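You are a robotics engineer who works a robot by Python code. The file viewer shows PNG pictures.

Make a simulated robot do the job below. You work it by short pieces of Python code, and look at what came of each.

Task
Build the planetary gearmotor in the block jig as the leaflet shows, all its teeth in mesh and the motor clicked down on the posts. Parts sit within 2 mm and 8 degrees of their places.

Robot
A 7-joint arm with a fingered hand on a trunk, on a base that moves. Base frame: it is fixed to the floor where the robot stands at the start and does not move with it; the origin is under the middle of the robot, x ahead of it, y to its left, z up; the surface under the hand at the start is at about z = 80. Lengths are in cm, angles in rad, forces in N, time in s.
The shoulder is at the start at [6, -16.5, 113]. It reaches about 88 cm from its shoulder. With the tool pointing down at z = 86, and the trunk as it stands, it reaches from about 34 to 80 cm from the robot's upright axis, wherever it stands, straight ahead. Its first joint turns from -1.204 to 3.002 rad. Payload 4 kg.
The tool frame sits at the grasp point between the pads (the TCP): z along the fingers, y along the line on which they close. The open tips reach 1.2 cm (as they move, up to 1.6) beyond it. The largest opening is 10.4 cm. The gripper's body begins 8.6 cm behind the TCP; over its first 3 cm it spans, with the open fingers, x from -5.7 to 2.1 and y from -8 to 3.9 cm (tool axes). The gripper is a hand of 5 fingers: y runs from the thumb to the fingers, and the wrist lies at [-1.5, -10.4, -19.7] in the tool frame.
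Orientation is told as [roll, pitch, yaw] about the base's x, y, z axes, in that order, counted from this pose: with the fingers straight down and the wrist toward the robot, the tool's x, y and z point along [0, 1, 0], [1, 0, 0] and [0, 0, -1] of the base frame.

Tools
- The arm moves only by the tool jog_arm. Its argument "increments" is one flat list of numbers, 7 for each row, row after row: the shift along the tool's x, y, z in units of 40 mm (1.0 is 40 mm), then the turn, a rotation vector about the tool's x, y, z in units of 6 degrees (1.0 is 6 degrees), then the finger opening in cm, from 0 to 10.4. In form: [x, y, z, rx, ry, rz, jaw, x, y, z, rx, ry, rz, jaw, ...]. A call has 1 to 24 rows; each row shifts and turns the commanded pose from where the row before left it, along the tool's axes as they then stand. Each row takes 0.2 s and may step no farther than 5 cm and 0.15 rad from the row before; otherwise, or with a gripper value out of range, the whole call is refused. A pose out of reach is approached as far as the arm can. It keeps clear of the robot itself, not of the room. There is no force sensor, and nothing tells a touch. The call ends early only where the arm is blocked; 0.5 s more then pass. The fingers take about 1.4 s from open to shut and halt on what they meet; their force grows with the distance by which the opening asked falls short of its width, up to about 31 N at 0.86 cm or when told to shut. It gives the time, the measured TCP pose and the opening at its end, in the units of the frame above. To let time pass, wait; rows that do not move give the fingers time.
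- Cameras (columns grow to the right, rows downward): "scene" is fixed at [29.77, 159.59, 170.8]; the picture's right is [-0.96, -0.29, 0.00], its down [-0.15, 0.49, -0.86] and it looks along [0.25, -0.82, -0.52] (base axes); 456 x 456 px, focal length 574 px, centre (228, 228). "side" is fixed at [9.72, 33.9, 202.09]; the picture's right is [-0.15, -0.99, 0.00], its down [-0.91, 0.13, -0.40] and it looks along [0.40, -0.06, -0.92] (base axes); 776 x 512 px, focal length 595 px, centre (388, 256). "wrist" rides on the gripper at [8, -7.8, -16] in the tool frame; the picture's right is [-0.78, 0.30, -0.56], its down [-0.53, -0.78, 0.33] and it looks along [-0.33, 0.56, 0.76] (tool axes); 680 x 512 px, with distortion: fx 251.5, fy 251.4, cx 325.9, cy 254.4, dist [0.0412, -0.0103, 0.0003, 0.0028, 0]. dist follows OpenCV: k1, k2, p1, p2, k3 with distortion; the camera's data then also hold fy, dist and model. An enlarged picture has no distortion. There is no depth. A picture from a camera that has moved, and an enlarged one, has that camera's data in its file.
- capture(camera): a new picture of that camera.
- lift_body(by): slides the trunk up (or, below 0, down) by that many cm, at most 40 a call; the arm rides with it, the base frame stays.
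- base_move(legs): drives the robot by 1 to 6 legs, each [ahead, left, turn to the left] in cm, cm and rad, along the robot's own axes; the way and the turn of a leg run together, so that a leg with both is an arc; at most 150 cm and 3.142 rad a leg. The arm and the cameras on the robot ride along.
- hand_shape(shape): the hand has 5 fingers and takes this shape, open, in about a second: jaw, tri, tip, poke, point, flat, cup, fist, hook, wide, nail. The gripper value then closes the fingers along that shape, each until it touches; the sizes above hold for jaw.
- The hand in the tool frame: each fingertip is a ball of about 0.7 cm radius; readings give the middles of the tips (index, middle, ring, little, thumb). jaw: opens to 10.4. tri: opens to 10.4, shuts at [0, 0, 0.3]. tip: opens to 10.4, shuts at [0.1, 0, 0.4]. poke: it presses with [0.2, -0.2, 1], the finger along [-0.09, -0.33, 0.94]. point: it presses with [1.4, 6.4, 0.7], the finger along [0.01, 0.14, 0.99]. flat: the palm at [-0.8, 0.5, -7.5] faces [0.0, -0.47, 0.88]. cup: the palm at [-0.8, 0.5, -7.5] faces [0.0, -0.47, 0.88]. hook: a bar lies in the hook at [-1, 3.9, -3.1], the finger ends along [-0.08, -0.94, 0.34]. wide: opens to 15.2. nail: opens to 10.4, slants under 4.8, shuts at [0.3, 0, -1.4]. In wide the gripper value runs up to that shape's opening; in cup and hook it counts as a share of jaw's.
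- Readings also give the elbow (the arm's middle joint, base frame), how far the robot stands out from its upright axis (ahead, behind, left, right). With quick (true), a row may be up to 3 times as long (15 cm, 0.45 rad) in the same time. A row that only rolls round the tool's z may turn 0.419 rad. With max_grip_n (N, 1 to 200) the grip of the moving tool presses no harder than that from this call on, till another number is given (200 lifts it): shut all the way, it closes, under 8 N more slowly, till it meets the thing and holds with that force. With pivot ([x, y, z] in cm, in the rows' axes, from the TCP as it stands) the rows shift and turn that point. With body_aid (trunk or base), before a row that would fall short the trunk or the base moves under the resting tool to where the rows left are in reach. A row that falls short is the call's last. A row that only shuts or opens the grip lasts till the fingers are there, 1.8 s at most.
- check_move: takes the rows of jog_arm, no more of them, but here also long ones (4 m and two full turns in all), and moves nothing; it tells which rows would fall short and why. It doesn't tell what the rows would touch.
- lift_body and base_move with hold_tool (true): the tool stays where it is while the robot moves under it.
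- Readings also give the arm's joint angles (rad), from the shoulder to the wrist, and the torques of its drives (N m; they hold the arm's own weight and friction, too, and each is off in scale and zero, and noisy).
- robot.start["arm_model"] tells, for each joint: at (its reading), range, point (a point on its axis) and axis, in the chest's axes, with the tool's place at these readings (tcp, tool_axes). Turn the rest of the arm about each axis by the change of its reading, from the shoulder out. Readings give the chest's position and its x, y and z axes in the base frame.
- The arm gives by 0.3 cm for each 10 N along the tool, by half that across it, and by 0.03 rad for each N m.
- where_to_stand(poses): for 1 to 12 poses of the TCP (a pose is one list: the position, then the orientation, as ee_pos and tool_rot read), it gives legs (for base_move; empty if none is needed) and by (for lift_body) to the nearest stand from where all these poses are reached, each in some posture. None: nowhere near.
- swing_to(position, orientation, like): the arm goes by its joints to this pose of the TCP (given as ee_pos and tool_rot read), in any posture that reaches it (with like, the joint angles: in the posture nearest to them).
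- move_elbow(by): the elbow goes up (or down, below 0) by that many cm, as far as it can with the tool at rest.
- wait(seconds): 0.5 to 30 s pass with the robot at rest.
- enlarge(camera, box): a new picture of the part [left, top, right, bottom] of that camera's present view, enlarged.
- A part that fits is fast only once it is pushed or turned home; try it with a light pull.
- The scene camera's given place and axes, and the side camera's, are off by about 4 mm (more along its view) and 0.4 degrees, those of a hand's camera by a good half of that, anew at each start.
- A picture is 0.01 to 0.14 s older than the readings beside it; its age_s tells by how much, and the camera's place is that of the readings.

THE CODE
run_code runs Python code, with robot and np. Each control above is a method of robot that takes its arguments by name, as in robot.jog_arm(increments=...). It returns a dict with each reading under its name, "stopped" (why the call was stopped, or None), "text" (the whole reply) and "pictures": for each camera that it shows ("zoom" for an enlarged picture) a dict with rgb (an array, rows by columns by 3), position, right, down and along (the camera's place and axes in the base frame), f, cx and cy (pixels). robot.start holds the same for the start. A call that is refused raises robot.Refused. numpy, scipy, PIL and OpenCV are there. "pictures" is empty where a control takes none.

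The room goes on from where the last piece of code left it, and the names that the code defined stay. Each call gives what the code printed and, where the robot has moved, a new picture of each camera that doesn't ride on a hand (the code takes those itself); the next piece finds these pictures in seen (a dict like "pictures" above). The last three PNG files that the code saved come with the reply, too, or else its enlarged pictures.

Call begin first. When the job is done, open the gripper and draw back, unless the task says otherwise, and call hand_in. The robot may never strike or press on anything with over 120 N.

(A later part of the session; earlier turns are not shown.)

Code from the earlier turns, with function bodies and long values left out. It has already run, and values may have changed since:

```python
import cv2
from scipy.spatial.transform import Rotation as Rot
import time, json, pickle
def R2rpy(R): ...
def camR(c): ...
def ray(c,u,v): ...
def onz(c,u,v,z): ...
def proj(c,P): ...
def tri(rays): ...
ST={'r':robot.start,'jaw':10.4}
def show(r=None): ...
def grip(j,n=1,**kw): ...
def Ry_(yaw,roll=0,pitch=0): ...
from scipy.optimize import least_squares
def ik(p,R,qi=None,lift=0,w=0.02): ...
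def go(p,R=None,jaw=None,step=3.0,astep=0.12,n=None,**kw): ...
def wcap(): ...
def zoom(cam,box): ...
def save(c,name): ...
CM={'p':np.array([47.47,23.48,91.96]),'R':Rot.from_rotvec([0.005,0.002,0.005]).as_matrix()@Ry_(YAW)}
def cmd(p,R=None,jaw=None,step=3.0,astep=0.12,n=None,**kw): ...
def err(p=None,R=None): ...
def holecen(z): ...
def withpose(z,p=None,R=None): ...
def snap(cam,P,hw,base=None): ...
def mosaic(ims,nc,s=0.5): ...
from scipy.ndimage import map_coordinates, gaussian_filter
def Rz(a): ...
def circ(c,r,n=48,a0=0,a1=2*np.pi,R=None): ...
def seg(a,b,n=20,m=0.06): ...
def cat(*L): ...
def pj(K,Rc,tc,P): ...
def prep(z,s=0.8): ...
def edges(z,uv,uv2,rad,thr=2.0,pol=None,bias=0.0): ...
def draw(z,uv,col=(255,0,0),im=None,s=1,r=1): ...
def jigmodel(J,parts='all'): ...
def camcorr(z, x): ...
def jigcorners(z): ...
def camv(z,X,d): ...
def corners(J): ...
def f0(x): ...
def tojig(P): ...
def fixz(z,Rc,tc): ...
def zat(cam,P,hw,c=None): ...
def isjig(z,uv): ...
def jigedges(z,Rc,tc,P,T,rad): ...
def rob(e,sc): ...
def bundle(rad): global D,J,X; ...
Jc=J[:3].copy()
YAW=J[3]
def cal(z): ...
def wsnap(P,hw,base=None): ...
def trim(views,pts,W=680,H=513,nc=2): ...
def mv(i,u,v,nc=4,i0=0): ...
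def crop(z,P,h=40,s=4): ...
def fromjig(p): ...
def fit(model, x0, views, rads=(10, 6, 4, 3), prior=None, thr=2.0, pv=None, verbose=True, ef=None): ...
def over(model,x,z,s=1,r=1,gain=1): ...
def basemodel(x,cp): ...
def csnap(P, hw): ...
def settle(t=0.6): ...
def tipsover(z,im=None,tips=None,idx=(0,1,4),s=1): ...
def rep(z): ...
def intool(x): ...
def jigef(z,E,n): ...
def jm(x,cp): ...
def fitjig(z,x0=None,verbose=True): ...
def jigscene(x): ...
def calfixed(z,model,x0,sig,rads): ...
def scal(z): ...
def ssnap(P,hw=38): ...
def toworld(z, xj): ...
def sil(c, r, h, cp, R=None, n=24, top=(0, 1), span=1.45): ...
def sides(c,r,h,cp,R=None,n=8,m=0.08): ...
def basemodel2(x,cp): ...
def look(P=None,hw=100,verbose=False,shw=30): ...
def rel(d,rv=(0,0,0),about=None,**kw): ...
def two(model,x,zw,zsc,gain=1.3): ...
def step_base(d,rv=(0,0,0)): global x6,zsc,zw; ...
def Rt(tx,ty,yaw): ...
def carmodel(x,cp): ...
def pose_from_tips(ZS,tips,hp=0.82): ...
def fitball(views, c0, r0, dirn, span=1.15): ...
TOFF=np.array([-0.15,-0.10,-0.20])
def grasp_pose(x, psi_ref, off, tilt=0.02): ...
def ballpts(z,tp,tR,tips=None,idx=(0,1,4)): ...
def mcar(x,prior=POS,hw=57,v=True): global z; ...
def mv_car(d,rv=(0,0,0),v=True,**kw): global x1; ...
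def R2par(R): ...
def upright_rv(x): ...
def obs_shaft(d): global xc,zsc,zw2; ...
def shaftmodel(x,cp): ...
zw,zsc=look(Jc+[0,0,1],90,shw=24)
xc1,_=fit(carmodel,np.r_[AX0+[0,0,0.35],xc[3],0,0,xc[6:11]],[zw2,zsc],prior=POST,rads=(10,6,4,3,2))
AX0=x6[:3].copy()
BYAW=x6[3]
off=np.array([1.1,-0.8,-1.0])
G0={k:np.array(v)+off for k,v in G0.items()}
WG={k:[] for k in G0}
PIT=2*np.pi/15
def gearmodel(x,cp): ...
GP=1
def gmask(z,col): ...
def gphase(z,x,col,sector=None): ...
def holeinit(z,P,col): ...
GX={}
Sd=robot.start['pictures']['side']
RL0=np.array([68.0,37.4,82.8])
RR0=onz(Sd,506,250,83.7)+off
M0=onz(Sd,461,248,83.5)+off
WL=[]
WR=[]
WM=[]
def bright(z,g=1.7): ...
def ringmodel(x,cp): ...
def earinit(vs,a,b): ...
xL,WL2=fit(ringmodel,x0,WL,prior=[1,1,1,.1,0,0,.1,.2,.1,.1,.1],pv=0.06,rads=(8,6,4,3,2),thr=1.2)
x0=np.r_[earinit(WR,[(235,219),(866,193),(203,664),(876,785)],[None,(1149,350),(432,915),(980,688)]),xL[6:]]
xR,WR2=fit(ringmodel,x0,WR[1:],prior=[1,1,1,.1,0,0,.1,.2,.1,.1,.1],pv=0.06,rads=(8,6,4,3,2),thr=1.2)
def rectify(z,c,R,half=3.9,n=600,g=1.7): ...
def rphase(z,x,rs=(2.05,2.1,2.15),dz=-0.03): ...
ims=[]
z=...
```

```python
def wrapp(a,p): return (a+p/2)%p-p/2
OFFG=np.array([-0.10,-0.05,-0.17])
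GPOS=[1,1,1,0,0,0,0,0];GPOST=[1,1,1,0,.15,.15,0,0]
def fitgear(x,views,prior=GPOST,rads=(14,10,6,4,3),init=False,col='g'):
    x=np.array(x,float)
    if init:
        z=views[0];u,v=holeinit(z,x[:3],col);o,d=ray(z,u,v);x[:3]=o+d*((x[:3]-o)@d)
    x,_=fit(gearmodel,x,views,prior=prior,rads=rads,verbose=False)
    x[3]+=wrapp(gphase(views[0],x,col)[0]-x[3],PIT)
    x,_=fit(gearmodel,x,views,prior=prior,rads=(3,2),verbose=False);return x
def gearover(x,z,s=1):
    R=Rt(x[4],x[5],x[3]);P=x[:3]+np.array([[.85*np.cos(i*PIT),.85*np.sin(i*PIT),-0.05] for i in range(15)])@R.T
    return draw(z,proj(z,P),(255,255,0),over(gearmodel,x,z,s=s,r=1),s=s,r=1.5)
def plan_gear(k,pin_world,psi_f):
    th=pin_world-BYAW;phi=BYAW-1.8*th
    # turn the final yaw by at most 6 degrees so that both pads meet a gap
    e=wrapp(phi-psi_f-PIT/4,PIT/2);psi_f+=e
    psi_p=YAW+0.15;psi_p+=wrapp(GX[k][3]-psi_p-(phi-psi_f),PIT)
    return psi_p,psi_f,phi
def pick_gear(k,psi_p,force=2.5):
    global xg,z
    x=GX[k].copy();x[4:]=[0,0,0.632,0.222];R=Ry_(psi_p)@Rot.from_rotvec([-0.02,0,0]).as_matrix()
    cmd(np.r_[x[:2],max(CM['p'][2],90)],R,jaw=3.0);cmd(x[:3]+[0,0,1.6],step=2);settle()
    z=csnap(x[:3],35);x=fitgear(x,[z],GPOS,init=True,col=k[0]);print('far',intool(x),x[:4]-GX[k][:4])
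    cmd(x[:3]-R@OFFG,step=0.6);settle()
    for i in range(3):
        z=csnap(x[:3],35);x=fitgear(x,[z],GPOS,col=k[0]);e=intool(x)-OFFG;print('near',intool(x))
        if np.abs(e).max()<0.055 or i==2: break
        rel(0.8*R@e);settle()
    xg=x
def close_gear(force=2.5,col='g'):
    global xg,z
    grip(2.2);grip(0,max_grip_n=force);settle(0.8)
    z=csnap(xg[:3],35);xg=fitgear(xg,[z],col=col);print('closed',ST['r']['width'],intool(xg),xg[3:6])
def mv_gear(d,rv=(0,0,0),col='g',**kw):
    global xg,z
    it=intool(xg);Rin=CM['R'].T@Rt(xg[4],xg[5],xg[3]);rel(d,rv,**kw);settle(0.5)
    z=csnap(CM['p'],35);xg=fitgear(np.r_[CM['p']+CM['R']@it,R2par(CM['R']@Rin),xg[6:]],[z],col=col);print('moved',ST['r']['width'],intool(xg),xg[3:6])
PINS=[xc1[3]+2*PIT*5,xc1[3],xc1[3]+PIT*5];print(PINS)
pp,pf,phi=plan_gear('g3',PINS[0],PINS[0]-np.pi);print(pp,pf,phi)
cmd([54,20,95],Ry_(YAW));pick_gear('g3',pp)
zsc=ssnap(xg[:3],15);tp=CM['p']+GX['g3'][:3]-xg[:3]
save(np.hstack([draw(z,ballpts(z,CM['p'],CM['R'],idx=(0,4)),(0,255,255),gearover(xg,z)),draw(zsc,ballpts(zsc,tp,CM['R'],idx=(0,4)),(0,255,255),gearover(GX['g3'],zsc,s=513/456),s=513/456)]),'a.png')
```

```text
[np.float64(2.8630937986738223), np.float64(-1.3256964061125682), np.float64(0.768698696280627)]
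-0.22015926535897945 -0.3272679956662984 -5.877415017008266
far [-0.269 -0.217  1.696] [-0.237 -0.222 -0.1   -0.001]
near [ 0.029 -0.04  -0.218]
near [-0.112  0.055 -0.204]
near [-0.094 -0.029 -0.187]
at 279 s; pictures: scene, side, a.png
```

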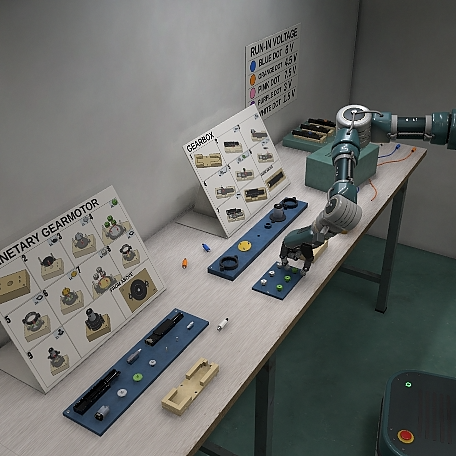

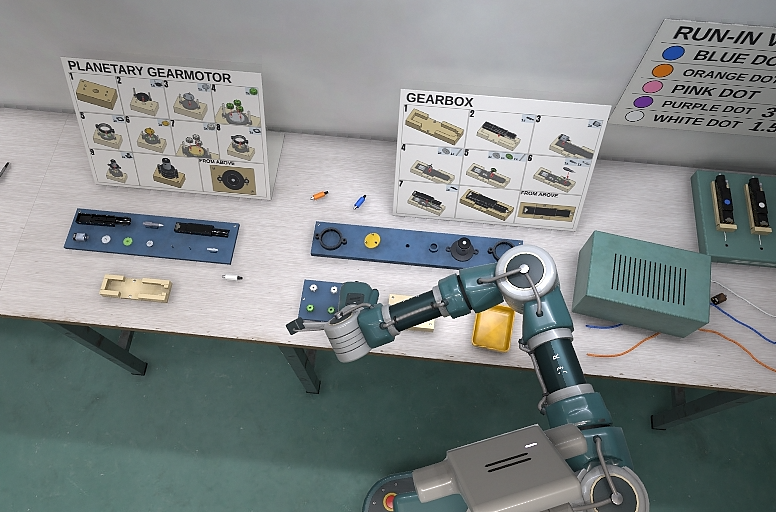

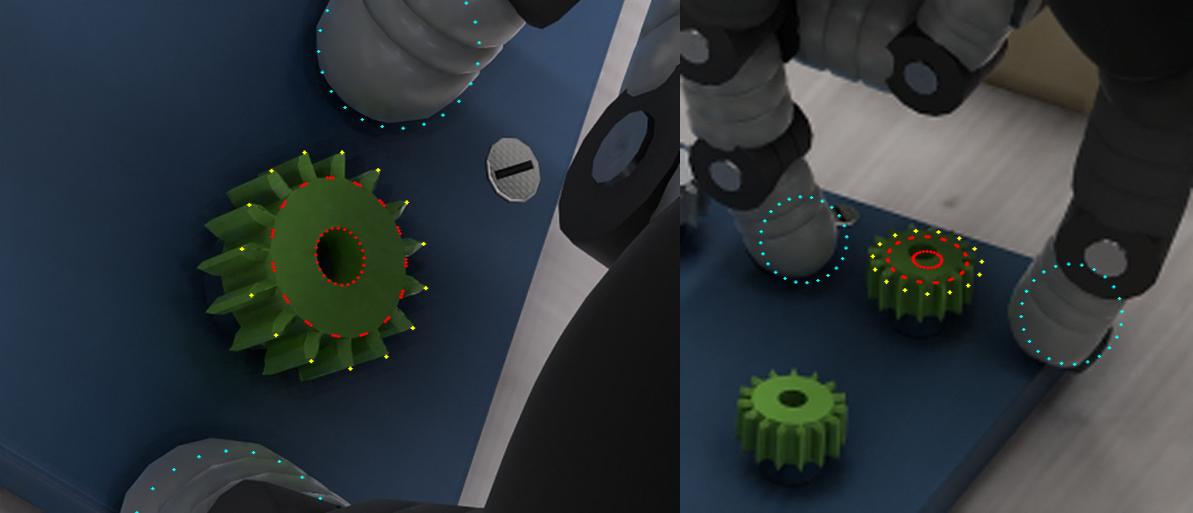

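```python
close_gear();a1=gearover(xg,z)
mv_gear([0,0,0.3],step=0.15);settle(1);mv_gear([0,0,0.6],step=0.2);mv_gear([0,0,1.2],step=0.4)
zsc=ssnap(CM['p'],15);save(np.hstack([a1,gearover(xg,z),cv2.resize(zsc['rgb'],(513,513))]),'a.png')
```

```text
closed 1.51 [-0.111 -0.092 -0.267] [ 0.125  0.016 -0.016]
moved 1.3 [-0.107 -0.028 -0.204] [0.038 0.063 0.021]
moved 1.07 [-0.16  -0.053 -0.189] [ 0.077  0.021 -0.011]
moved 1.07 [-0.2   -0.012 -0.104] [ 0.2    0.044 -0.048]
at 287 s; pictures: scene, side, a.png
```

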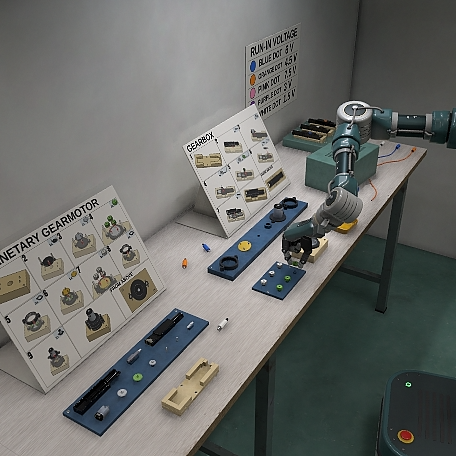

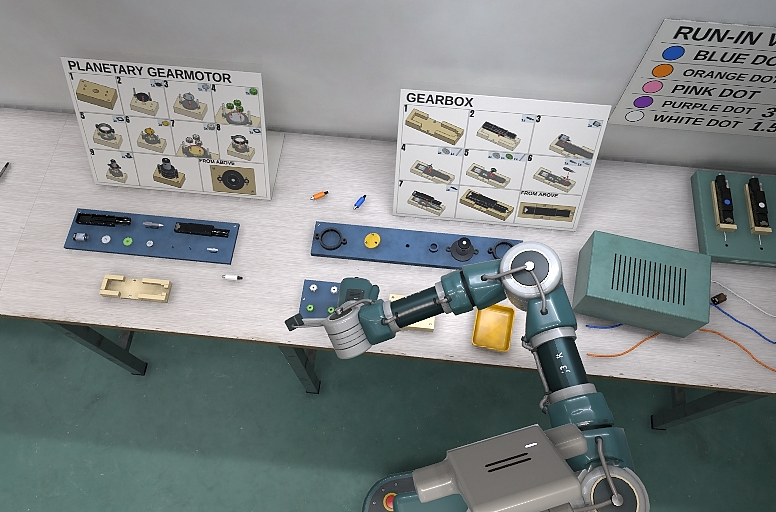

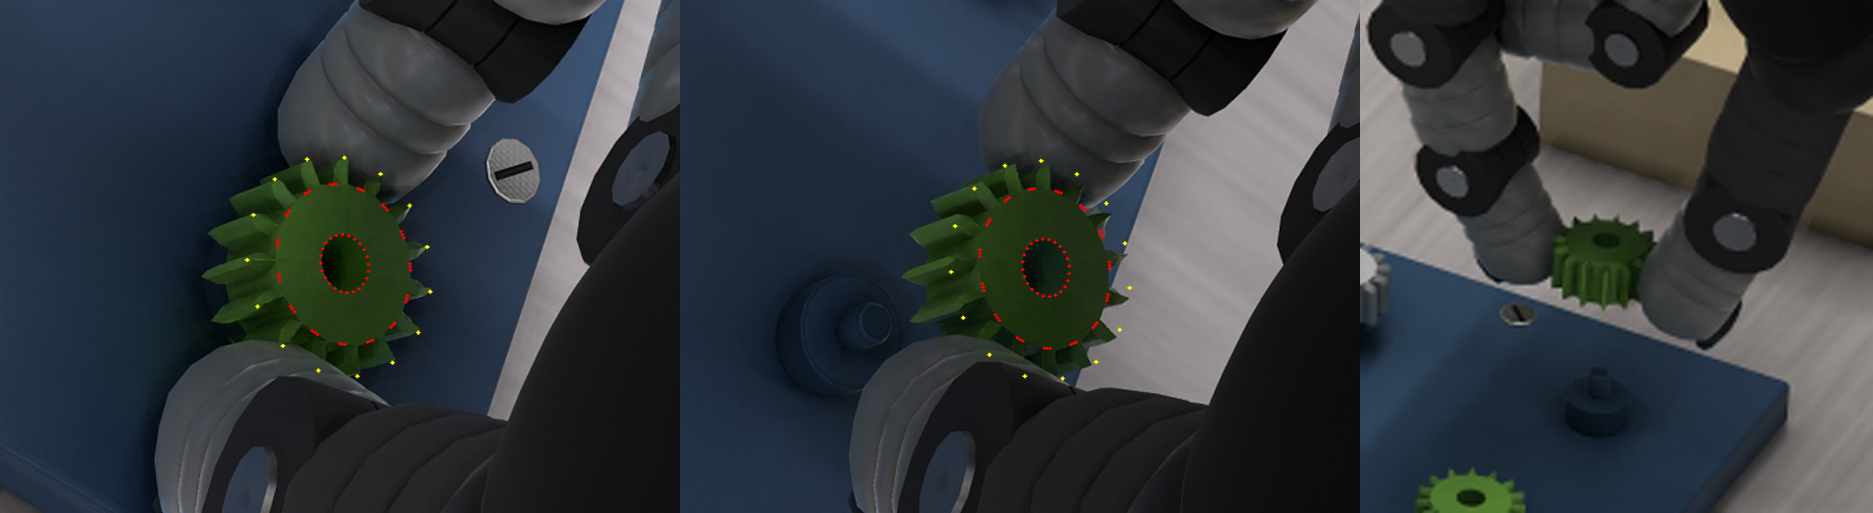

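```python
def toothverts(g):
    rr,rh,H,rt,wr,wm,wt,dr,dt=g;r0=rr-0.02;rm=0.75
    V_=[(r0,0,0),(rt,0,-dt),(r0,0,-H),(rt,0,-H+dt)]
    for s in (1,-1):
        for zz in (-dr,-H+dr): V_+=[(r0,s*wr,zz),(rm,s*wm,zz),(rt,s*wt,zz)]
    return np.array(V_)
TE=[(0,1),(2,3)]
for b in (4,10):
    TE+=[(b,b+1),(b+1,b+2),(b+3,b+4),(b+4,b+5),(b+2,b+5),(b+1,b+4),(1,b+2),(3,b+5)]
TN=[3,3]+[2,2,2,2,7,7,1,1]*2
TI=np.array([(i,j,(k+.5)/n) for (i,j),n in zip(TE,TN) for k in range(n)])
RK=np.array([Rz(k*PIT) for k in range(15)])
def gearpts(x):
    g=x[6:];R=Rt(x[4],x[5],x[3]);V_=toothverts(g);i=TI[:,0].astype(int);j=TI[:,1].astype(int)
    T=V_[j]-V_[i];P=V_[i]+T*TI[:,2:];T=T/np.linalg.norm(T,axis=1)[:,None]
    P=np.einsum('kab,nb->kna',RK,P).reshape(-1,3);T=np.einsum('kab,nb->kna',RK,T).reshape(-1,3)
    return P@R.T+x[:3],T@R.T,np.einsum('kab,nb->kna',RK,V_)@R.T+x[:3]
def gearmask(x,z,ss=2):
    _,_,VV=gearpts(x);H,W=z['rgb'].shape[:2];m=np.zeros((H*ss,W*ss),np.uint8);R=Rt(x[4],x[5],x[3])
    body=np.vstack([circ([0,0,0],x[6],15,-PIT/2,2*np.pi-PIT/2)[0],circ([0,0,-x[8]],x[6],15,-PIT/2,2*np.pi-PIT/2)[0]])@R.T+x[:3]
    for Vs in list(VV)+[body]:
        cv2.fillConvexPoly(m,cv2.convexHull(np.round((proj(z,Vs)*ss-0.5)*16).astype(np.int32)),1,cv2.LINE_8,4)
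    return m
def segdist(uv,a,b):
    d=b-a;t=np.clip((uv-a)@d/(d@d),0,1);return np.linalg.norm(uv-a-t[:,None]*d,axis=1)
def fingerfree(z,P,tp,tR,tips,idx=(0,4)):
    ok=np.ones(len(P),bool);uv=proj(z,P);k=z['f']/((tp-z['position'])@camR(z)[2])
    for i in idx:
        c=tips[i]+TOFF;dirn=np.array([0.1,-0.55,-0.83]) if i==4 else np.array([0,0.5,-0.86]);r=(0.78 if i==4 else 0.68)+0.07
        A=tp+tR@c;B=tp+tR@(c+2.2*dirn);ua,ub=proj(z,[A,B]);inside=segdist(uv,ua,ub)<r*k*1.03
        behind=np.linalg.norm(P-z['position'],axis=1)>np.linalg.norm(A-z['position'])-r
        ok&=~(inside&behind)
    return ok
def gearsel(x,z,hand=None):
    P,T,_=gearpts(x);m=gearmask(x,z);uv=proj(z,P);t=proj(z,P+.01*T)-uv;ln=np.linalg.norm(t,axis=1);t/=ln[:,None]+1e-9;nn=np.c_[t[:,1],-t[:,0]]
    k=z['f']/np.linalg.norm(x[:3]-z['position'])
    def S(d): 
        q=(uv+d*nn)*2;return m[np.clip(q[:,1].astype(int),0,m.shape[0]-1),np.clip(q[:,0].astype(int),0,m.shape[1]-1)]
    sel=(((S(1.2)==0)&(S(3)==0)&(S(-1.2)==1))|((S(-1.2)==0)&(S(-3)==0)&(S(1.2)==1)))&(ln>0.002*k)
    Pg,Tg,pol=gearmodel(x[:8],0);sel=np.r_[sel,np.ones(len(Pg),bool)];pol=np.r_[np.zeros(len(P)),pol]
    if hand is not None: sel&=fingerfree(z,np.vstack([P,Pg]),*hand)
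    return sel,pol
def gearall(x):
    P,T,_=gearpts(x);Pg,Tg,_=gearmodel(x[:8],0);return np.vstack([P,Pg]),np.vstack([T,Tg])
def gfit(x0,views,prior,hand=None,rads=(5,4,3,2,2),thr=0.8,pv=None,pos0=None):
    x0=np.array(x0,float);x=x0.copy();sig=np.array(prior,float);fr=sig>0;Rs=[camR(z) for z in views];views=[dict(z,sm=prep(z)) for z in views];p0=[z['position'].copy() for z in views]
    d=np.zeros((len(views),3))
    for rad in rads:
        obs=[];P,T=gearall(x)
        for i,z in enumerate(views):
            z['position']=p0[i]+d[i];sel,pol=gearsel(x,z,hand);k=z['f']/np.linalg.norm(x[:3]-z['position'])
            E,nn,ok=edges(z,proj(z,P[sel]),proj(z,P[sel]+.01*T[sel]),max(1.5,rad*min(1,k/100)),thr,pol[sel],bias=0.5)
            obs.append((np.where(sel)[0][ok],E[ok],nn[ok],sel.sum()))
        def f(y):
            xx=x0.copy();xx[fr]=y[:fr.sum()];dd=y[fr.sum():].reshape(-1,3) if pv else d;P,_=gearall(xx)
            r=[rob(((pj(z,Rs[i],p0[i]+dd[i],P[o[0]])-o[1])*o[2]).sum(1)/0.6,max(1,rad/3)) for i,(z,o) in enumerate(zip(views,obs))]
            return np.r_[np.concatenate(r),(xx-x0)[fr]/sig[fr],dd.ravel()/pv if pv else []]
        s=least_squares(f,np.r_[x[fr],d.ravel()] if pv else x[fr],max_nfev=12,x_scale='jac');x[fr]=s.x[:fr.sum()]
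        if pv: d=s.x[fr.sum():].reshape(-1,3)
    for i,z in enumerate(views): z['position']=p0[i]+d[i]
    ng=sum((np.abs(((proj(z,gearall(x)[0][o[0]])-o[1])*o[2]).sum(1))<0.8).sum() for z,o in zip(views,obs))
    return x,views,ng/sum(o[3] for o in obs)
def gover(x,z,hand=None,s=1,gain=1.5):
    sel,_=gearsel(x,z,hand);return draw(dict(z,rgb=bright(z,gain)),proj(z,gearall(x)[0][sel]),s=s,r=0.8)
GD=np.array([0.632,0.222,0.8,0.85,0.075,0.06,0.025,0.1,0.02])
res=[]
for k in ['w1','w2','g2']:
    x=np.r_[GX[k][:4],0,0,GD];x8,v2=fit(gearmodel,x[:8],WG[k],prior=[1,1,1,0,0,0,0,0],pv=0.06,rads=(14,10,6,4,3),verbose=False);x[:3]=x8[:3]
    x,v2,q=gfit(x,v2,[.1,.1,.1,.02,0,0,0,0,.1,.05,.03,.03,.02,.05,.05],rads=(6,5,4,3,2,2),pv=0.03);print(x,q);res.append(x[6:])
    if k=='w1': save(mosaic([gover(x,z,s=1.2) for z in v2],2,1),'a.png')
GD=np.mean(res,0)
```

```text
[57.006 42.499 82.211  0.058  0.     0.     0.632  0.222  0.78   0.836  0.069  0.07   0.031  0.101 -0.008] 0.5844845908607864
[55.862 38.15  82.218 -0.134  0.     0.     0.632  0.222  0.771  0.835  0.072  0.07   0.032  0.097 -0.018] 0.6261491317671093
[51.412 39.311 82.229 -0.133  0.     0.     0.632  0.222  0.778  0.834  0.07   0.069  0.031  0.105 -0.019] 0.5448658649398704
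at 287 s; pictures: a.png
```

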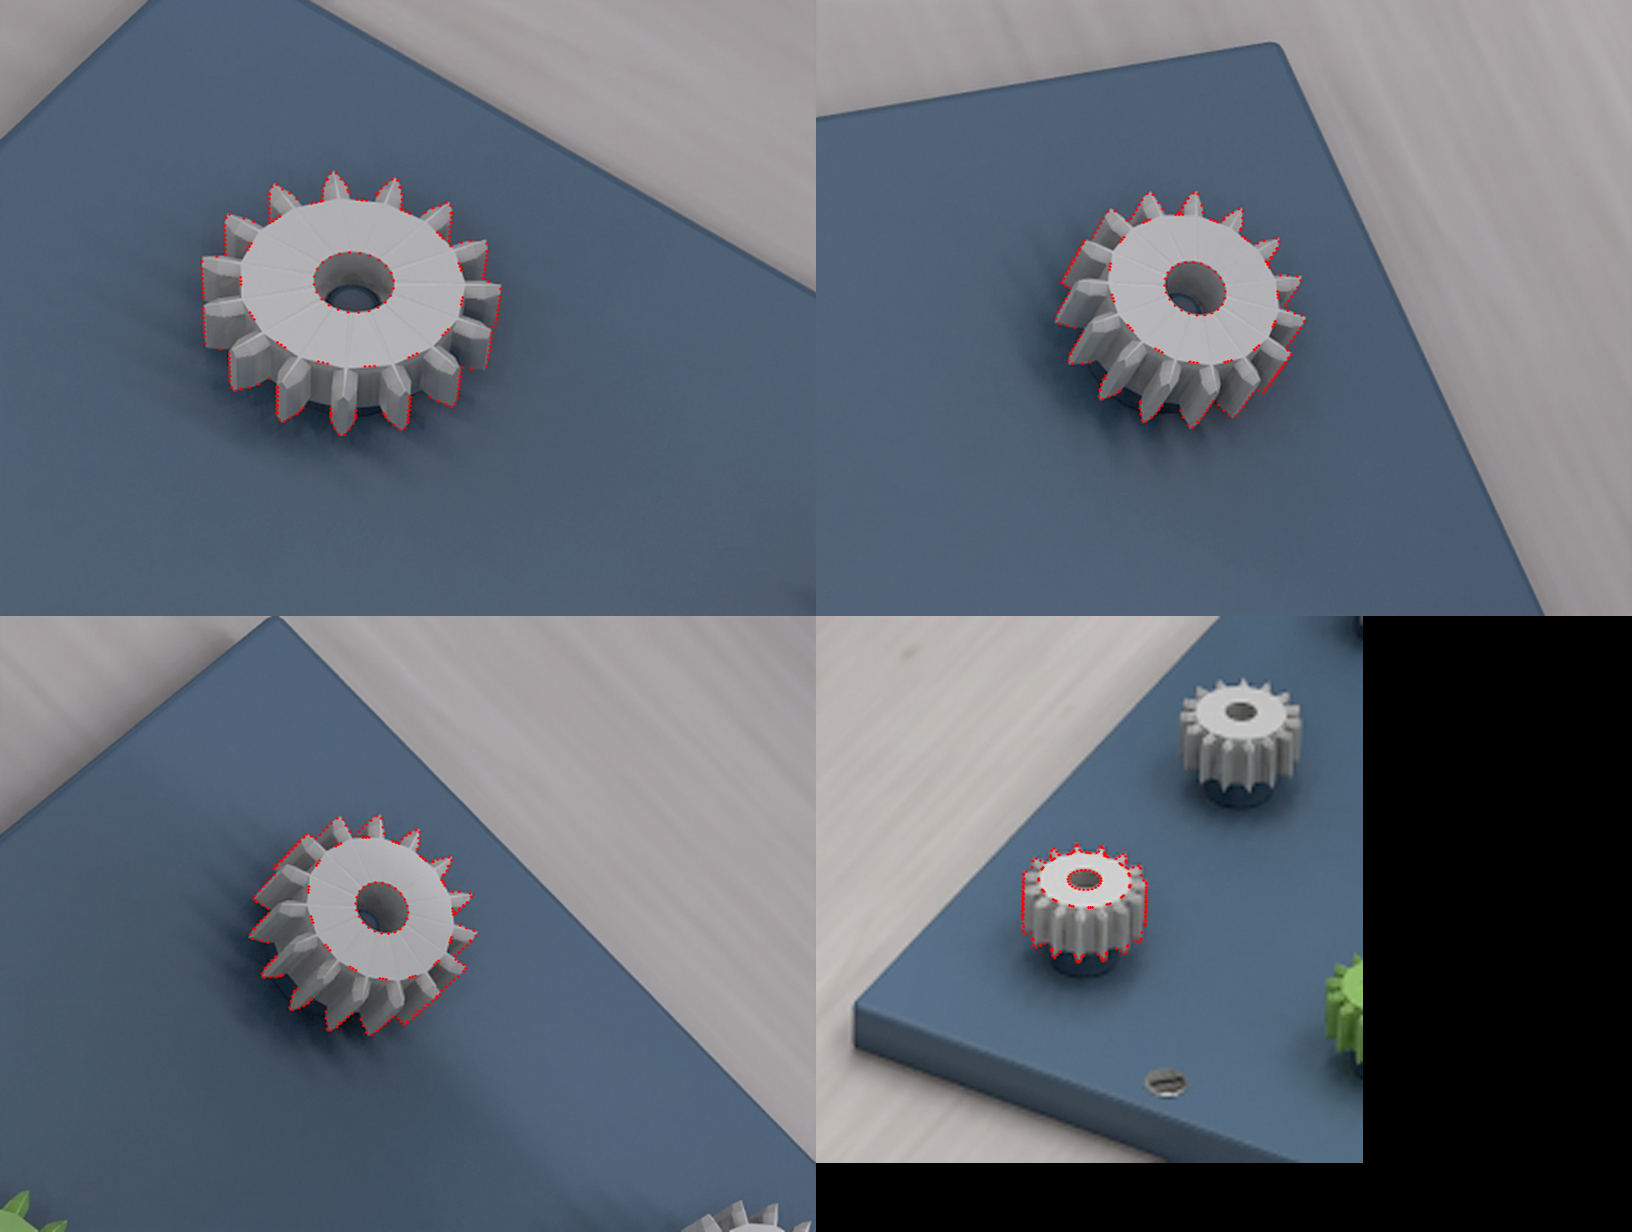

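```python
GPR=[.3,.3,.3,.2,.2,.2]+[0]*9
def handof(z): return (z.get('tp',z['cp']),z.get('tR',z['cR']),np.array(ST['r']['fingertips']))
def gmulti(x,views,hand,dph=(-0.14,-0.07,0,0.07,0.14,0.21),prior=GPR):
    best=None
    for p in dph:
        x0=np.array(x,float);x0[3]+=p;r=gfit(x0,views,prior,hand,rads=(8,6,4,3,2))
        if best is None or r[2]>best[2]: best=r
    return best[0],best[2]
t0=time.time();settle(0.5)
z=csnap(CM['p'],35)
xg,q=gmulti(np.r_[xg[:3],0.1,xg[4:6],GD],[z],handof(z));print(xg[:6],q,intool(xg),CM['R'].T@Rt(xg[4],xg[5],0)[:,2],time.time()-t0)
save(gover(xg,z,handof(z),s=1.5,gain=2),'a.png');show()
```

```text
[50.151 34.752 84.236  0.095  0.061 -0.009] 0.38461538461538464 [-0.193 -0.021 -0.119] [-0.061  0.025 -0.998] 3.832057476043701
t 287.8 pos [50.35, 35.01, 84.09] rot [-0.003, -0.019, -0.217] w 1.07 
 tips [[0.08, 1.42, 0.37], [-0.75, -0.39, -5.29], [-2.56, -0.52, -5.99], [-3.61, -0.75, -6.6], [0.11, -1.38, 0.25]] 
 q [1.564, 0.026, -1.868, 1.71, 0.899, -1.546, 2.016] tq [15.52, -0.57, 6.88, -1.74, -0.7, -0.28, -0.03] elb [40.83, 5.18, 113.04]
at 288 s; pictures: scene, side, a.png
```

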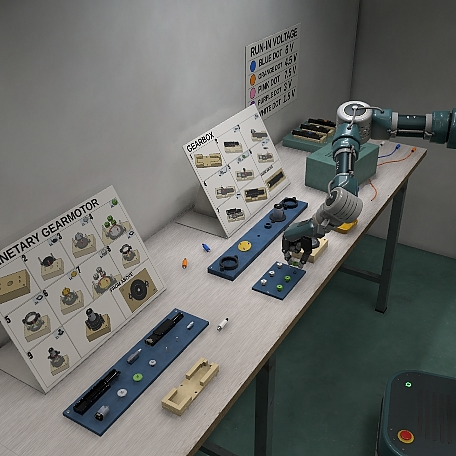

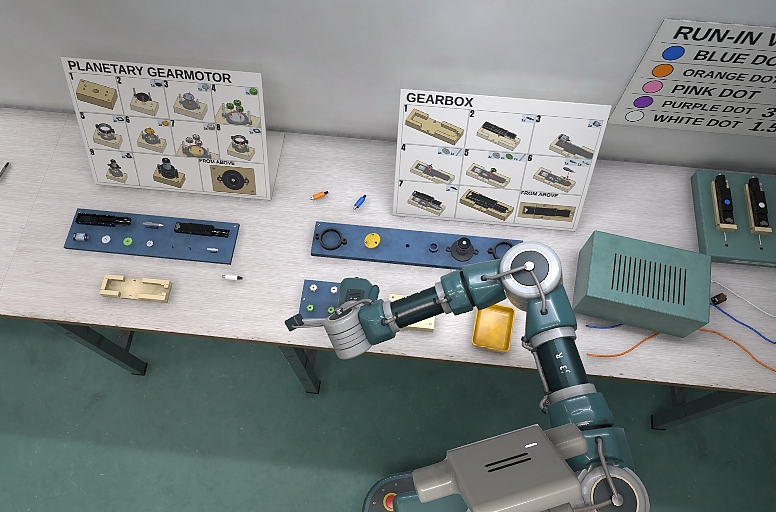

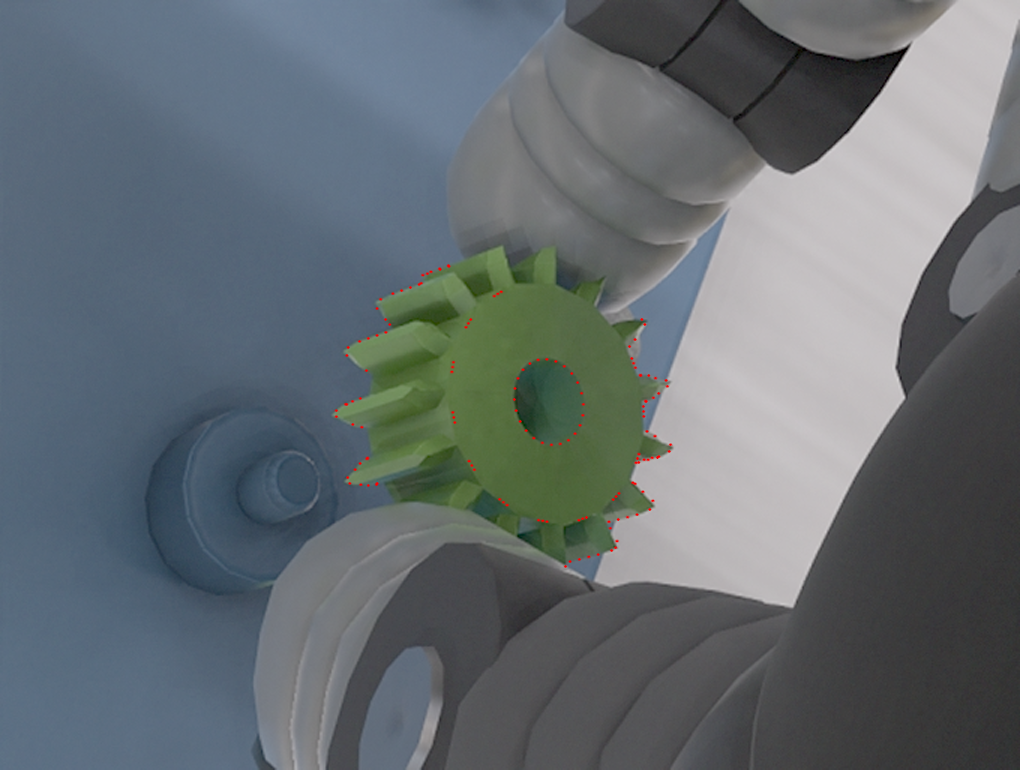

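```python
def keep_in_tool(x,tp=None,tR=None):
    tp=CM['p'] if tp is None else tp;tR=CM['R'] if tR is None else tR
    return tR.T@(x[:3]-tp),tR.T@Rt(x[4],x[5],x[3])
def from_tool(h,tp,tR,rest): return np.r_[tp+tR@h[0],R2par(tR@h[1]),rest]
def pinpos(xc,i): return xc[:3]+Rz(xc[3]+i*2*np.pi/3)@[1.346,0,0.82]
def carry_gear(pin,phi,psi_f,ztop,zsafe=89):
    global HG
    HG=keep_in_tool(xg)
    R=Rot.from_rotvec(upright_rv(xg)).as_matrix()@CM['R'];ph=R2par(R@HG[1])[0];dy=psi_f-R2rpy(R)[2];dy+=wrapp(phi-ph-dy,PIT);R=Rz(dy)@R
    cmd(np.r_[CM['p'][:2],zsafe],step=1.2);p=np.r_[pin[:2],ztop]-R@HG[0]+OFFW
    cmd(np.r_[p[:2],zsafe],R,step=1.5,astep=0.1);cmd(p,step=0.8);settle();print('tool',R2rpy(R))
OFFW=np.array([-0.13,-0.08,-0.03])
def obs_gear(pin,multi=False,shw=13):
    global xg,HG,zg,zsc,zw
    z=csnap(Jc+[0,0,1.5],100);ST['xj']=fitjig(z,ST['xj'],False);zw=toworld(z,ST['xj'])
    zg=toworld(csnap(CM['p']-[0,0,0.3],38),ST['xj']);zsc=ssnap(zw['tp']-[0,0,0.7],shw)
    x=from_tool(HG,zg['tp'],zg['tR'],GD);h=handof(zg)
    if multi: x,q=gmulti(x,[zg],h,(-0.1,0,0.1))
    else: x,_,q=gfit(x,[zg],GPR,h,rads=(6,4,3,2))
    xw=x.copy();xg,_,q=gfit(x,[zg,zsc],GPR,h,rads=(5,4,3,2))
    HG=keep_in_tool(xg,zg['tp'],zg['tR']);b=xg[:3]-Rt(xg[4],xg[5],0)[:,2]*0.79
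    print('bottom-pin',b-pin,'ph,tilt',xg[3:6],'intool',HG[0],'q %.2f'%q,'wrist-only diff',xw[:3]-xg[:3],'w',ST['r']['width'])
    return b-pin
def show_gear(xc=None):
    h=handof(zg);a=gover(xg,zg,h);s=513/456;b=gover(xg,zsc,h,s=s,gain=1.2)
    if xc is not None: a=draw(zg,proj(zg,carmodel(xc,zg['position'])[0]),(0,255,255),a,r=0.7);b=draw(zsc,proj(zsc,carmodel(xc,zsc['position'])[0]),(0,255,255),b,s=s,r=0.7)
    save(np.hstack([a,b]),'a.png')
pin=pinpos(xc1,2);print(pin)
carry_gear(pin,phi,pf,pin[2]+0.8+0.9)
e=obs_gear(pin,True);show_gear(xc1)
```

```text
[47.146 22.906 84.498]
tool [-0.061 -0.025 -0.327]
bottom-pin [-0.01  -0.053  1.   ] ph,tilt [-0.015 -0.048 -0.008] intool [-0.187 -0.026 -0.105] q 0.22 wrist-only diff [ 0.001 -0.007 -0.008] w 1.07
at 293 s; pictures: scene, side, a.png
```

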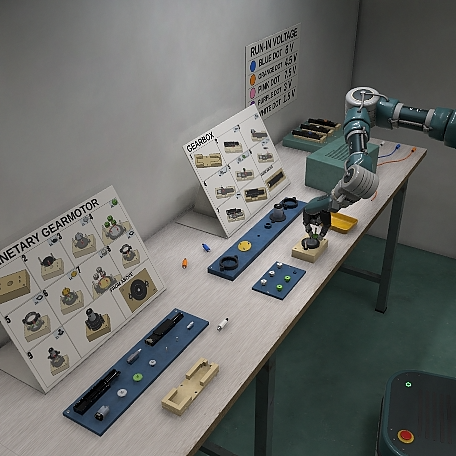

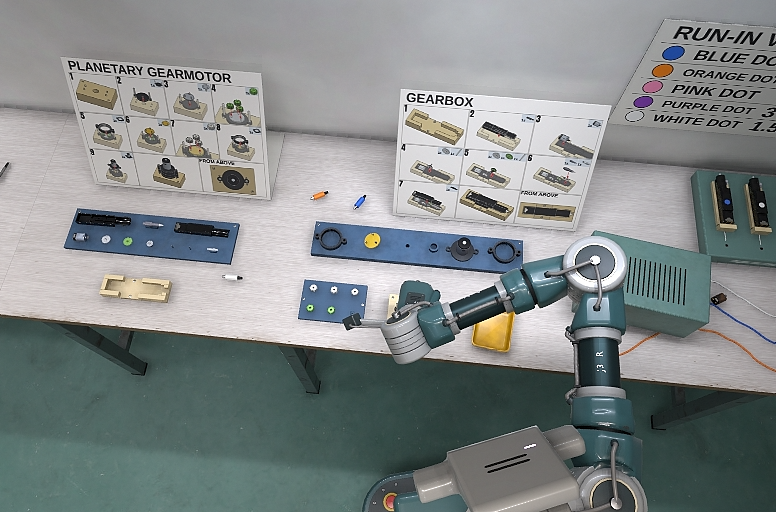

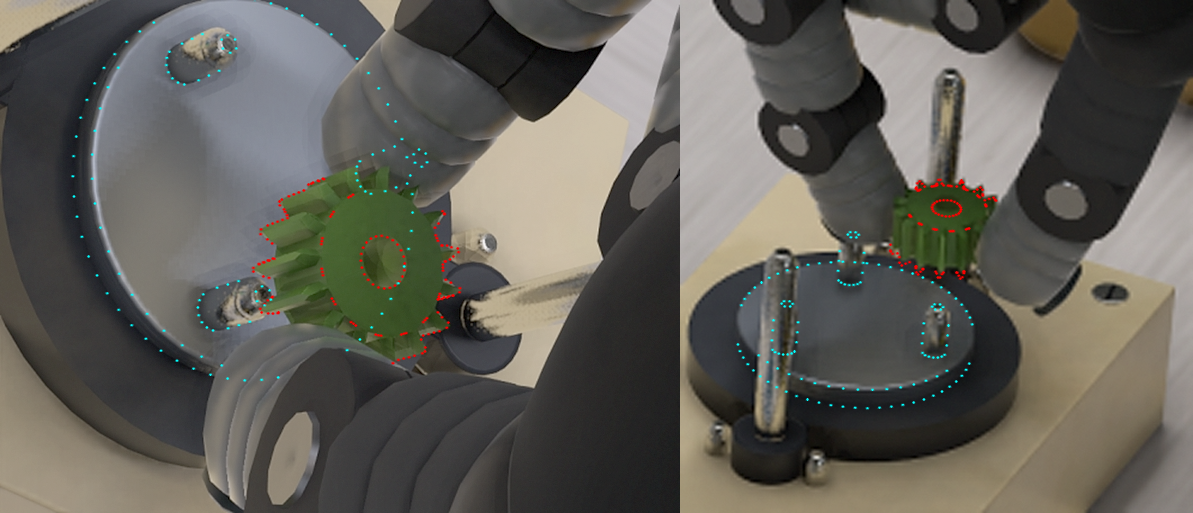

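```python
def carvis(hand,occ=()):
    def m(x,cp):
        P,T=carmodel(x,cp);z=[v for v in m.views if np.linalg.norm(v['position']-cp)<3][0]
        ok=fingerfree(z,P,*hand) if hand is not None else np.ones(len(P),bool)
        uv=proj(z,P);k=z['f']/np.linalg.norm(x[:3]-cp)
        for A,B,r in occ:
            ua,ub=proj(z,[A,B]);ok&=segdist(uv,ua,ub)>r*k
        return P,T,np.zeros(len(P)),ok
    return m
def postocc(): return [(AX0+Rz(BYAW)@[0,s*3.1,0],AX0+Rz(BYAW)@[0,s*3.1,3.2],0.35) for s in (1,-1)]
def refit_car(xc,views,hand,gears=(),prior=[.05,.05,.03,.1,0,0,0,0,0,0,0],rads=(8,6,4,3,2)):
    m=carvis(hand,postocc()+[(g[:3],g[:3]-[0,0,0.8],0.88) for g in gears]);m.views=views
    return fit(m,xc,views,prior=prior,rads=rads,thr=1.5)[0]
xc1[4:6]=0
xc1b=refit_car(xc1,[zg,zsc],handof(zg),[xg]);print(pinpos(xc1b,2)-pin)
settle(2);e=obs_gear(pin)
xc1b=refit_car(xc1,[zg,zsc],handof(zg),[xg]);print(pinpos(xc1b,2)-pin);show_gear(xc1b)
```

```text
fit [48.434 22.558 83.71  -1.326  0.     0.     1.826  0.328  1.346  0.191  0.824] sd [0.002 0.004 0.006 0.002 0.    0.    0.    0.    0.    0.    0.   ] rms 0.81 n [35, 37]
[-0.006  0.022  0.031]
bottom-pin [-0.022 -0.043  0.983] ph,tilt [-0.017 -0.019  0.015] intool [-0.198 -0.011 -0.082] q 0.25 wrist-only diff [-0.009  0.009  0.015] w 1.07
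fit [48.433 22.562 83.715 -1.325  0.     0.     1.826  0.328  1.346  0.191  0.824] sd [0.002 0.004 0.006 0.002 0.    0.    0.    0.    0.    0.    0.   ] rms 0.75 n [40, 27]
[-0.007  0.026  0.037]
at 295 s; pictures: scene, side, a.png
```

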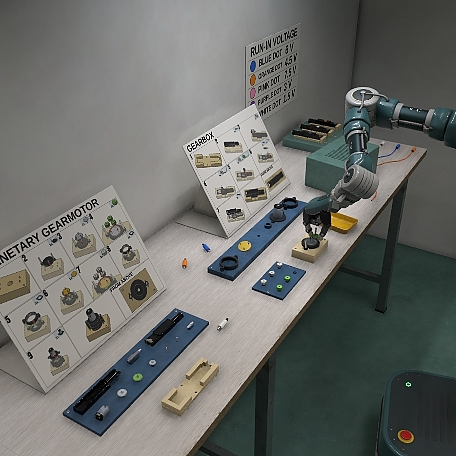

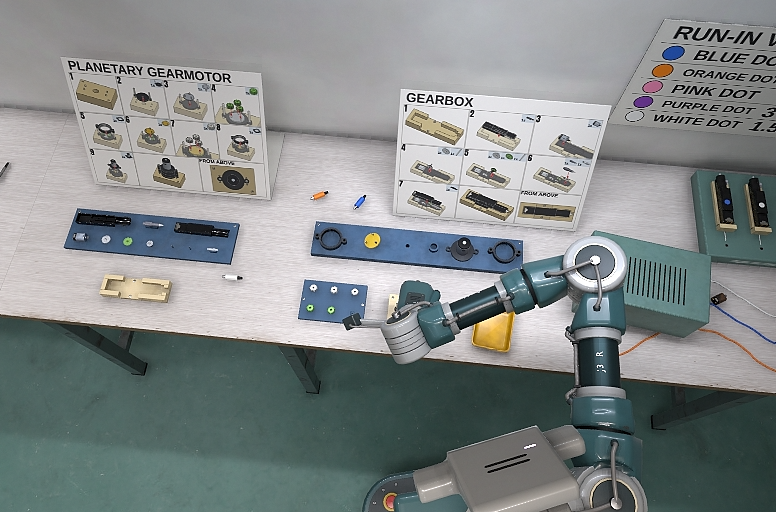

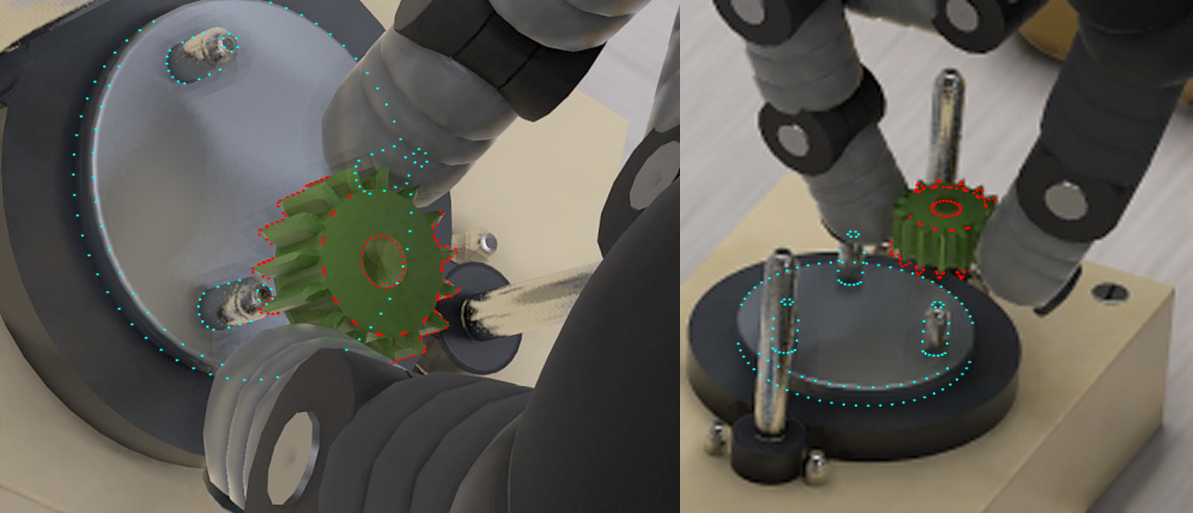

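```python
h=handof(zg)
def cropov(x,z,h,s,half=1.35):
    im=gover(x,z,h,s=s,gain=2.0);u,v=proj(z,x[:3]-[0,0,0.4])[0]*s;k=int(half*s*z['f']/np.linalg.norm(x[:3]-z['position']))
    im=im[max(0,int(v)-k):int(v)+k,max(0,int(u)-k):int(u)+k];return cv2.resize(im,(700,700),interpolation=cv2.INTER_AREA)
xa=xg.copy();xa[4:6]=0
xa,_,q=gfit(xa,[zg],GPR,h,rads=(8,8,6,6,4,4,3,3,2,2));print(xa[:6],q,xg[:6])
save(np.vstack([np.hstack([cropov(x,zg,h,2.5),cropov(x,zsc,h,4)]) for x in (xg,xa)]),'a.png')
```

```text
[47.128 22.886 86.284 -0.014 -0.049 -0.013] 0.3825503355704698 [47.137 22.878 86.271 -0.017 -0.019  0.015]
at 295 s; pictures: a.png
```

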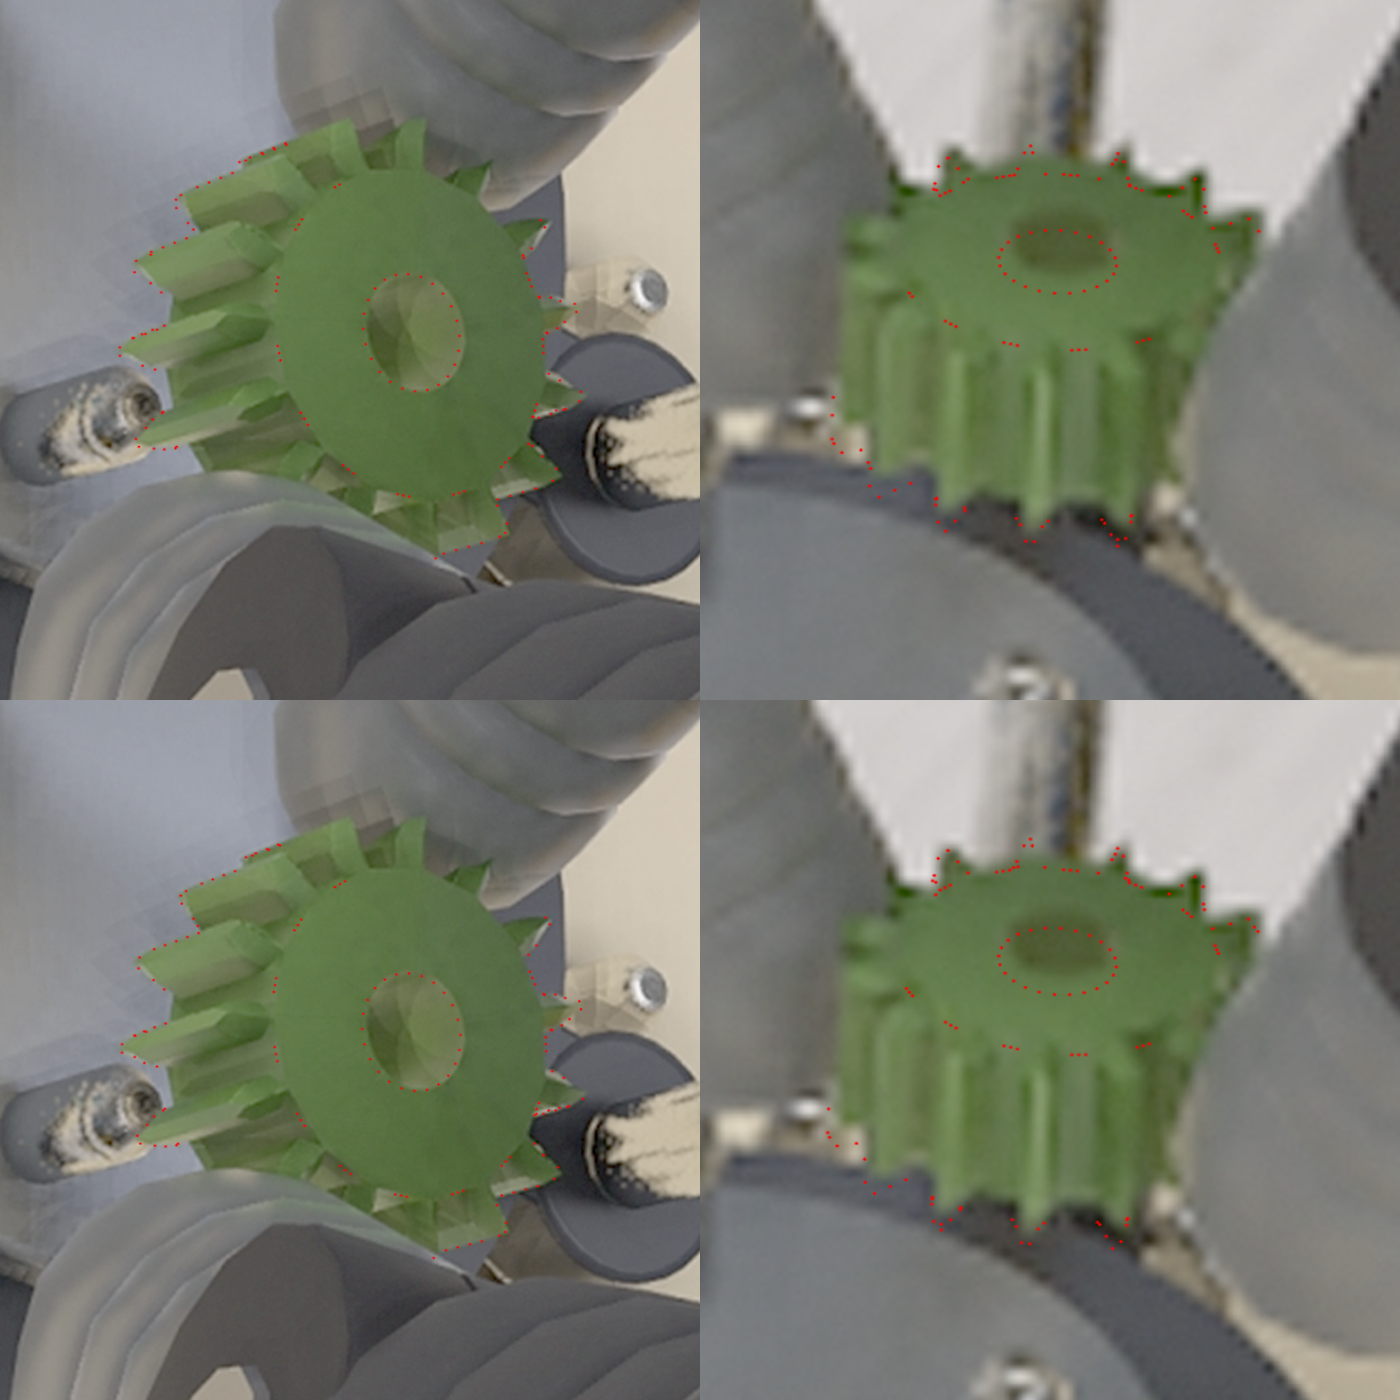

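```python
GP=0
def gboth(x,views,h,ds=(-0.16,-0.08,0,0.08),tl=(0,)):
    best=None;d=x[:3]-views[0]['position'];d/=np.linalg.norm(d)
    for s_ in ds:
        for t in tl:
            x0=x.copy();x0[:3]+=s_*d;x0[4]+=t;r=gfit(x0,views,GPR,h,rads=(4,4,3,3,2,2))
            if best is None or r[2]>best[2]: best=r
    return best[0],best[2]
t0=time.time();xa,q=gboth(xg,[zg,zsc],h,tl=(0,0.04));print(xa[:6],q,time.time()-t0)
xb_,_,q=gfit(xa,[zg],GPR,h,rads=(3,2,2));print(xb_[:6],q)
save(np.hstack([cropov(xa,zg,h,2.5),cropov(xa,zsc,h,4)]),'a.png')
```

```text
[47.125 22.902 86.328 -0.015 -0.031  0.003] 0.33941605839416056 2.9803218841552734
[47.126 22.899 86.323 -0.015 -0.031  0.002] 0.4931506849315068
at 295 s; pictures: a.png
```

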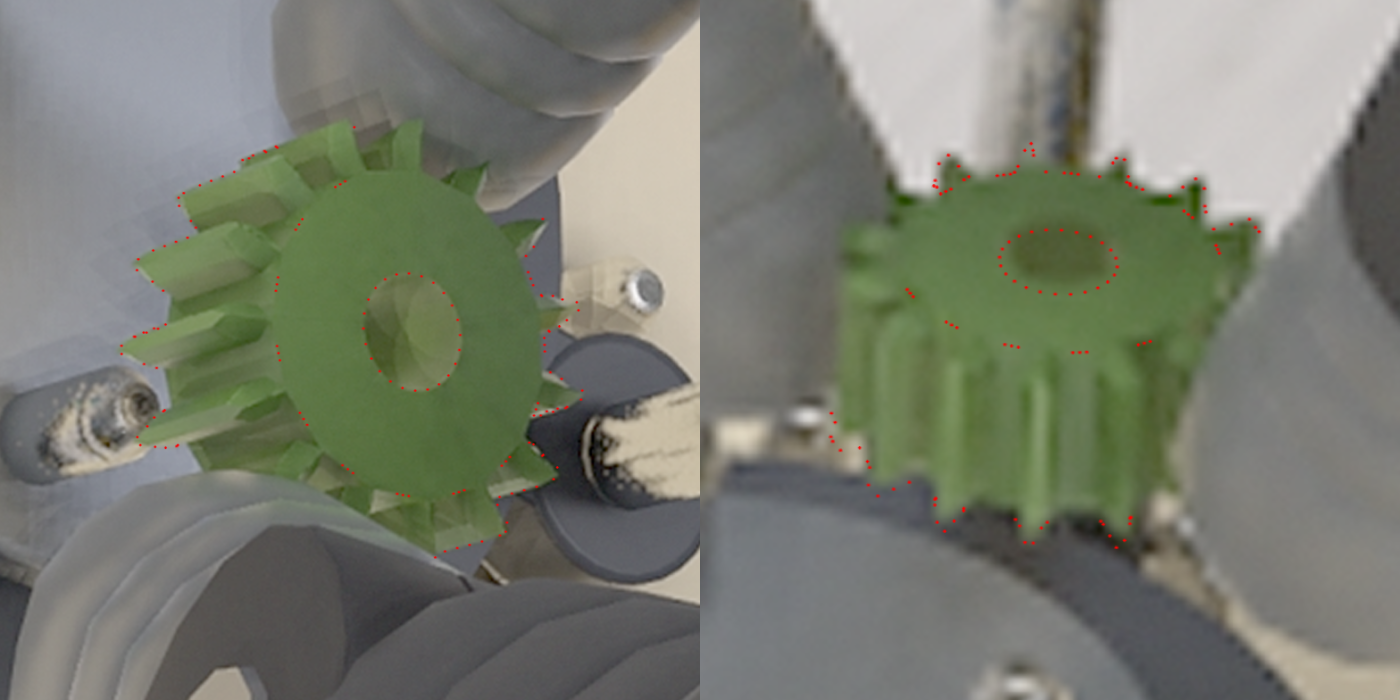

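```python
def obs_gear(pin,multi=False,shw=13):
    global xg,HG,zg,zsc,zw
    z=csnap(Jc+[0,0,1.5],100);ST['xj']=fitjig(z,ST['xj'],False);zw=toworld(z,ST['xj'])
    zg=toworld(csnap(CM['p']-[0,0,0.3],38),ST['xj']);zsc=ssnap(zw['tp']-[0,0,0.7],shw)
    x=from_tool(HG,zg['tp'],zg['tR'],GD);h=handof(zg)
    if multi: x,q=gmulti(x,[zg],h,(-0.1,0,0.1))
    else: x,_,q=gfit(x,[zg],GPR,h,rads=(6,4,3,2))
    xg,q=gboth(x,[zg,zsc],h,ds=(-0.16,-0.08,0,0.08) if multi else (-0.07,0,0.05))
    HG=keep_in_tool(xg,zg['tp'],zg['tR']);b=xg[:3]-Rt(xg[4],xg[5],0)[:,2]*0.79
    print('bottom-pin',b-pin,'ph,tilt',xg[3:6],'intool',HG[0],'q %.2f'%q,'w',ST['r']['width'])
    return b-pin
xc1=xc1b.copy();pin=pinpos(xc1,2);xg=xa;HG=keep_in_tool(xg,zg['tp'],zg['tR']);e=xg[:3]-Rt(xg[4],xg[5],0)[:,2]*0.79-pin;print(e)
rel(np.r_[-e[:2],0.4-e[2]],[0.025,0,0],about=[0,0,-0.7],step=0.3);settle(0.5);e=obs_gear(pin)
rel(np.r_[-0.9*e[:2],0.13-e[2]],step=0.3);settle(0.5);e=obs_gear(pin)
show_gear(xc1)
```

```text
[-0.016 -0.054  1.003]
bottom-pin [-0.03   0.088  0.338] ph,tilt [-0.008  0.006  0.001] intool [-0.133 -0.08  -0.249] q 0.31 w 1.07
bottom-pin [ 0.036 -0.026  0.135] ph,tilt [-0.011  0.003  0.003] intool [-0.135 -0.077 -0.242] q 0.32 w 1.07
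at 298 s; pictures: scene, side, a.png
```

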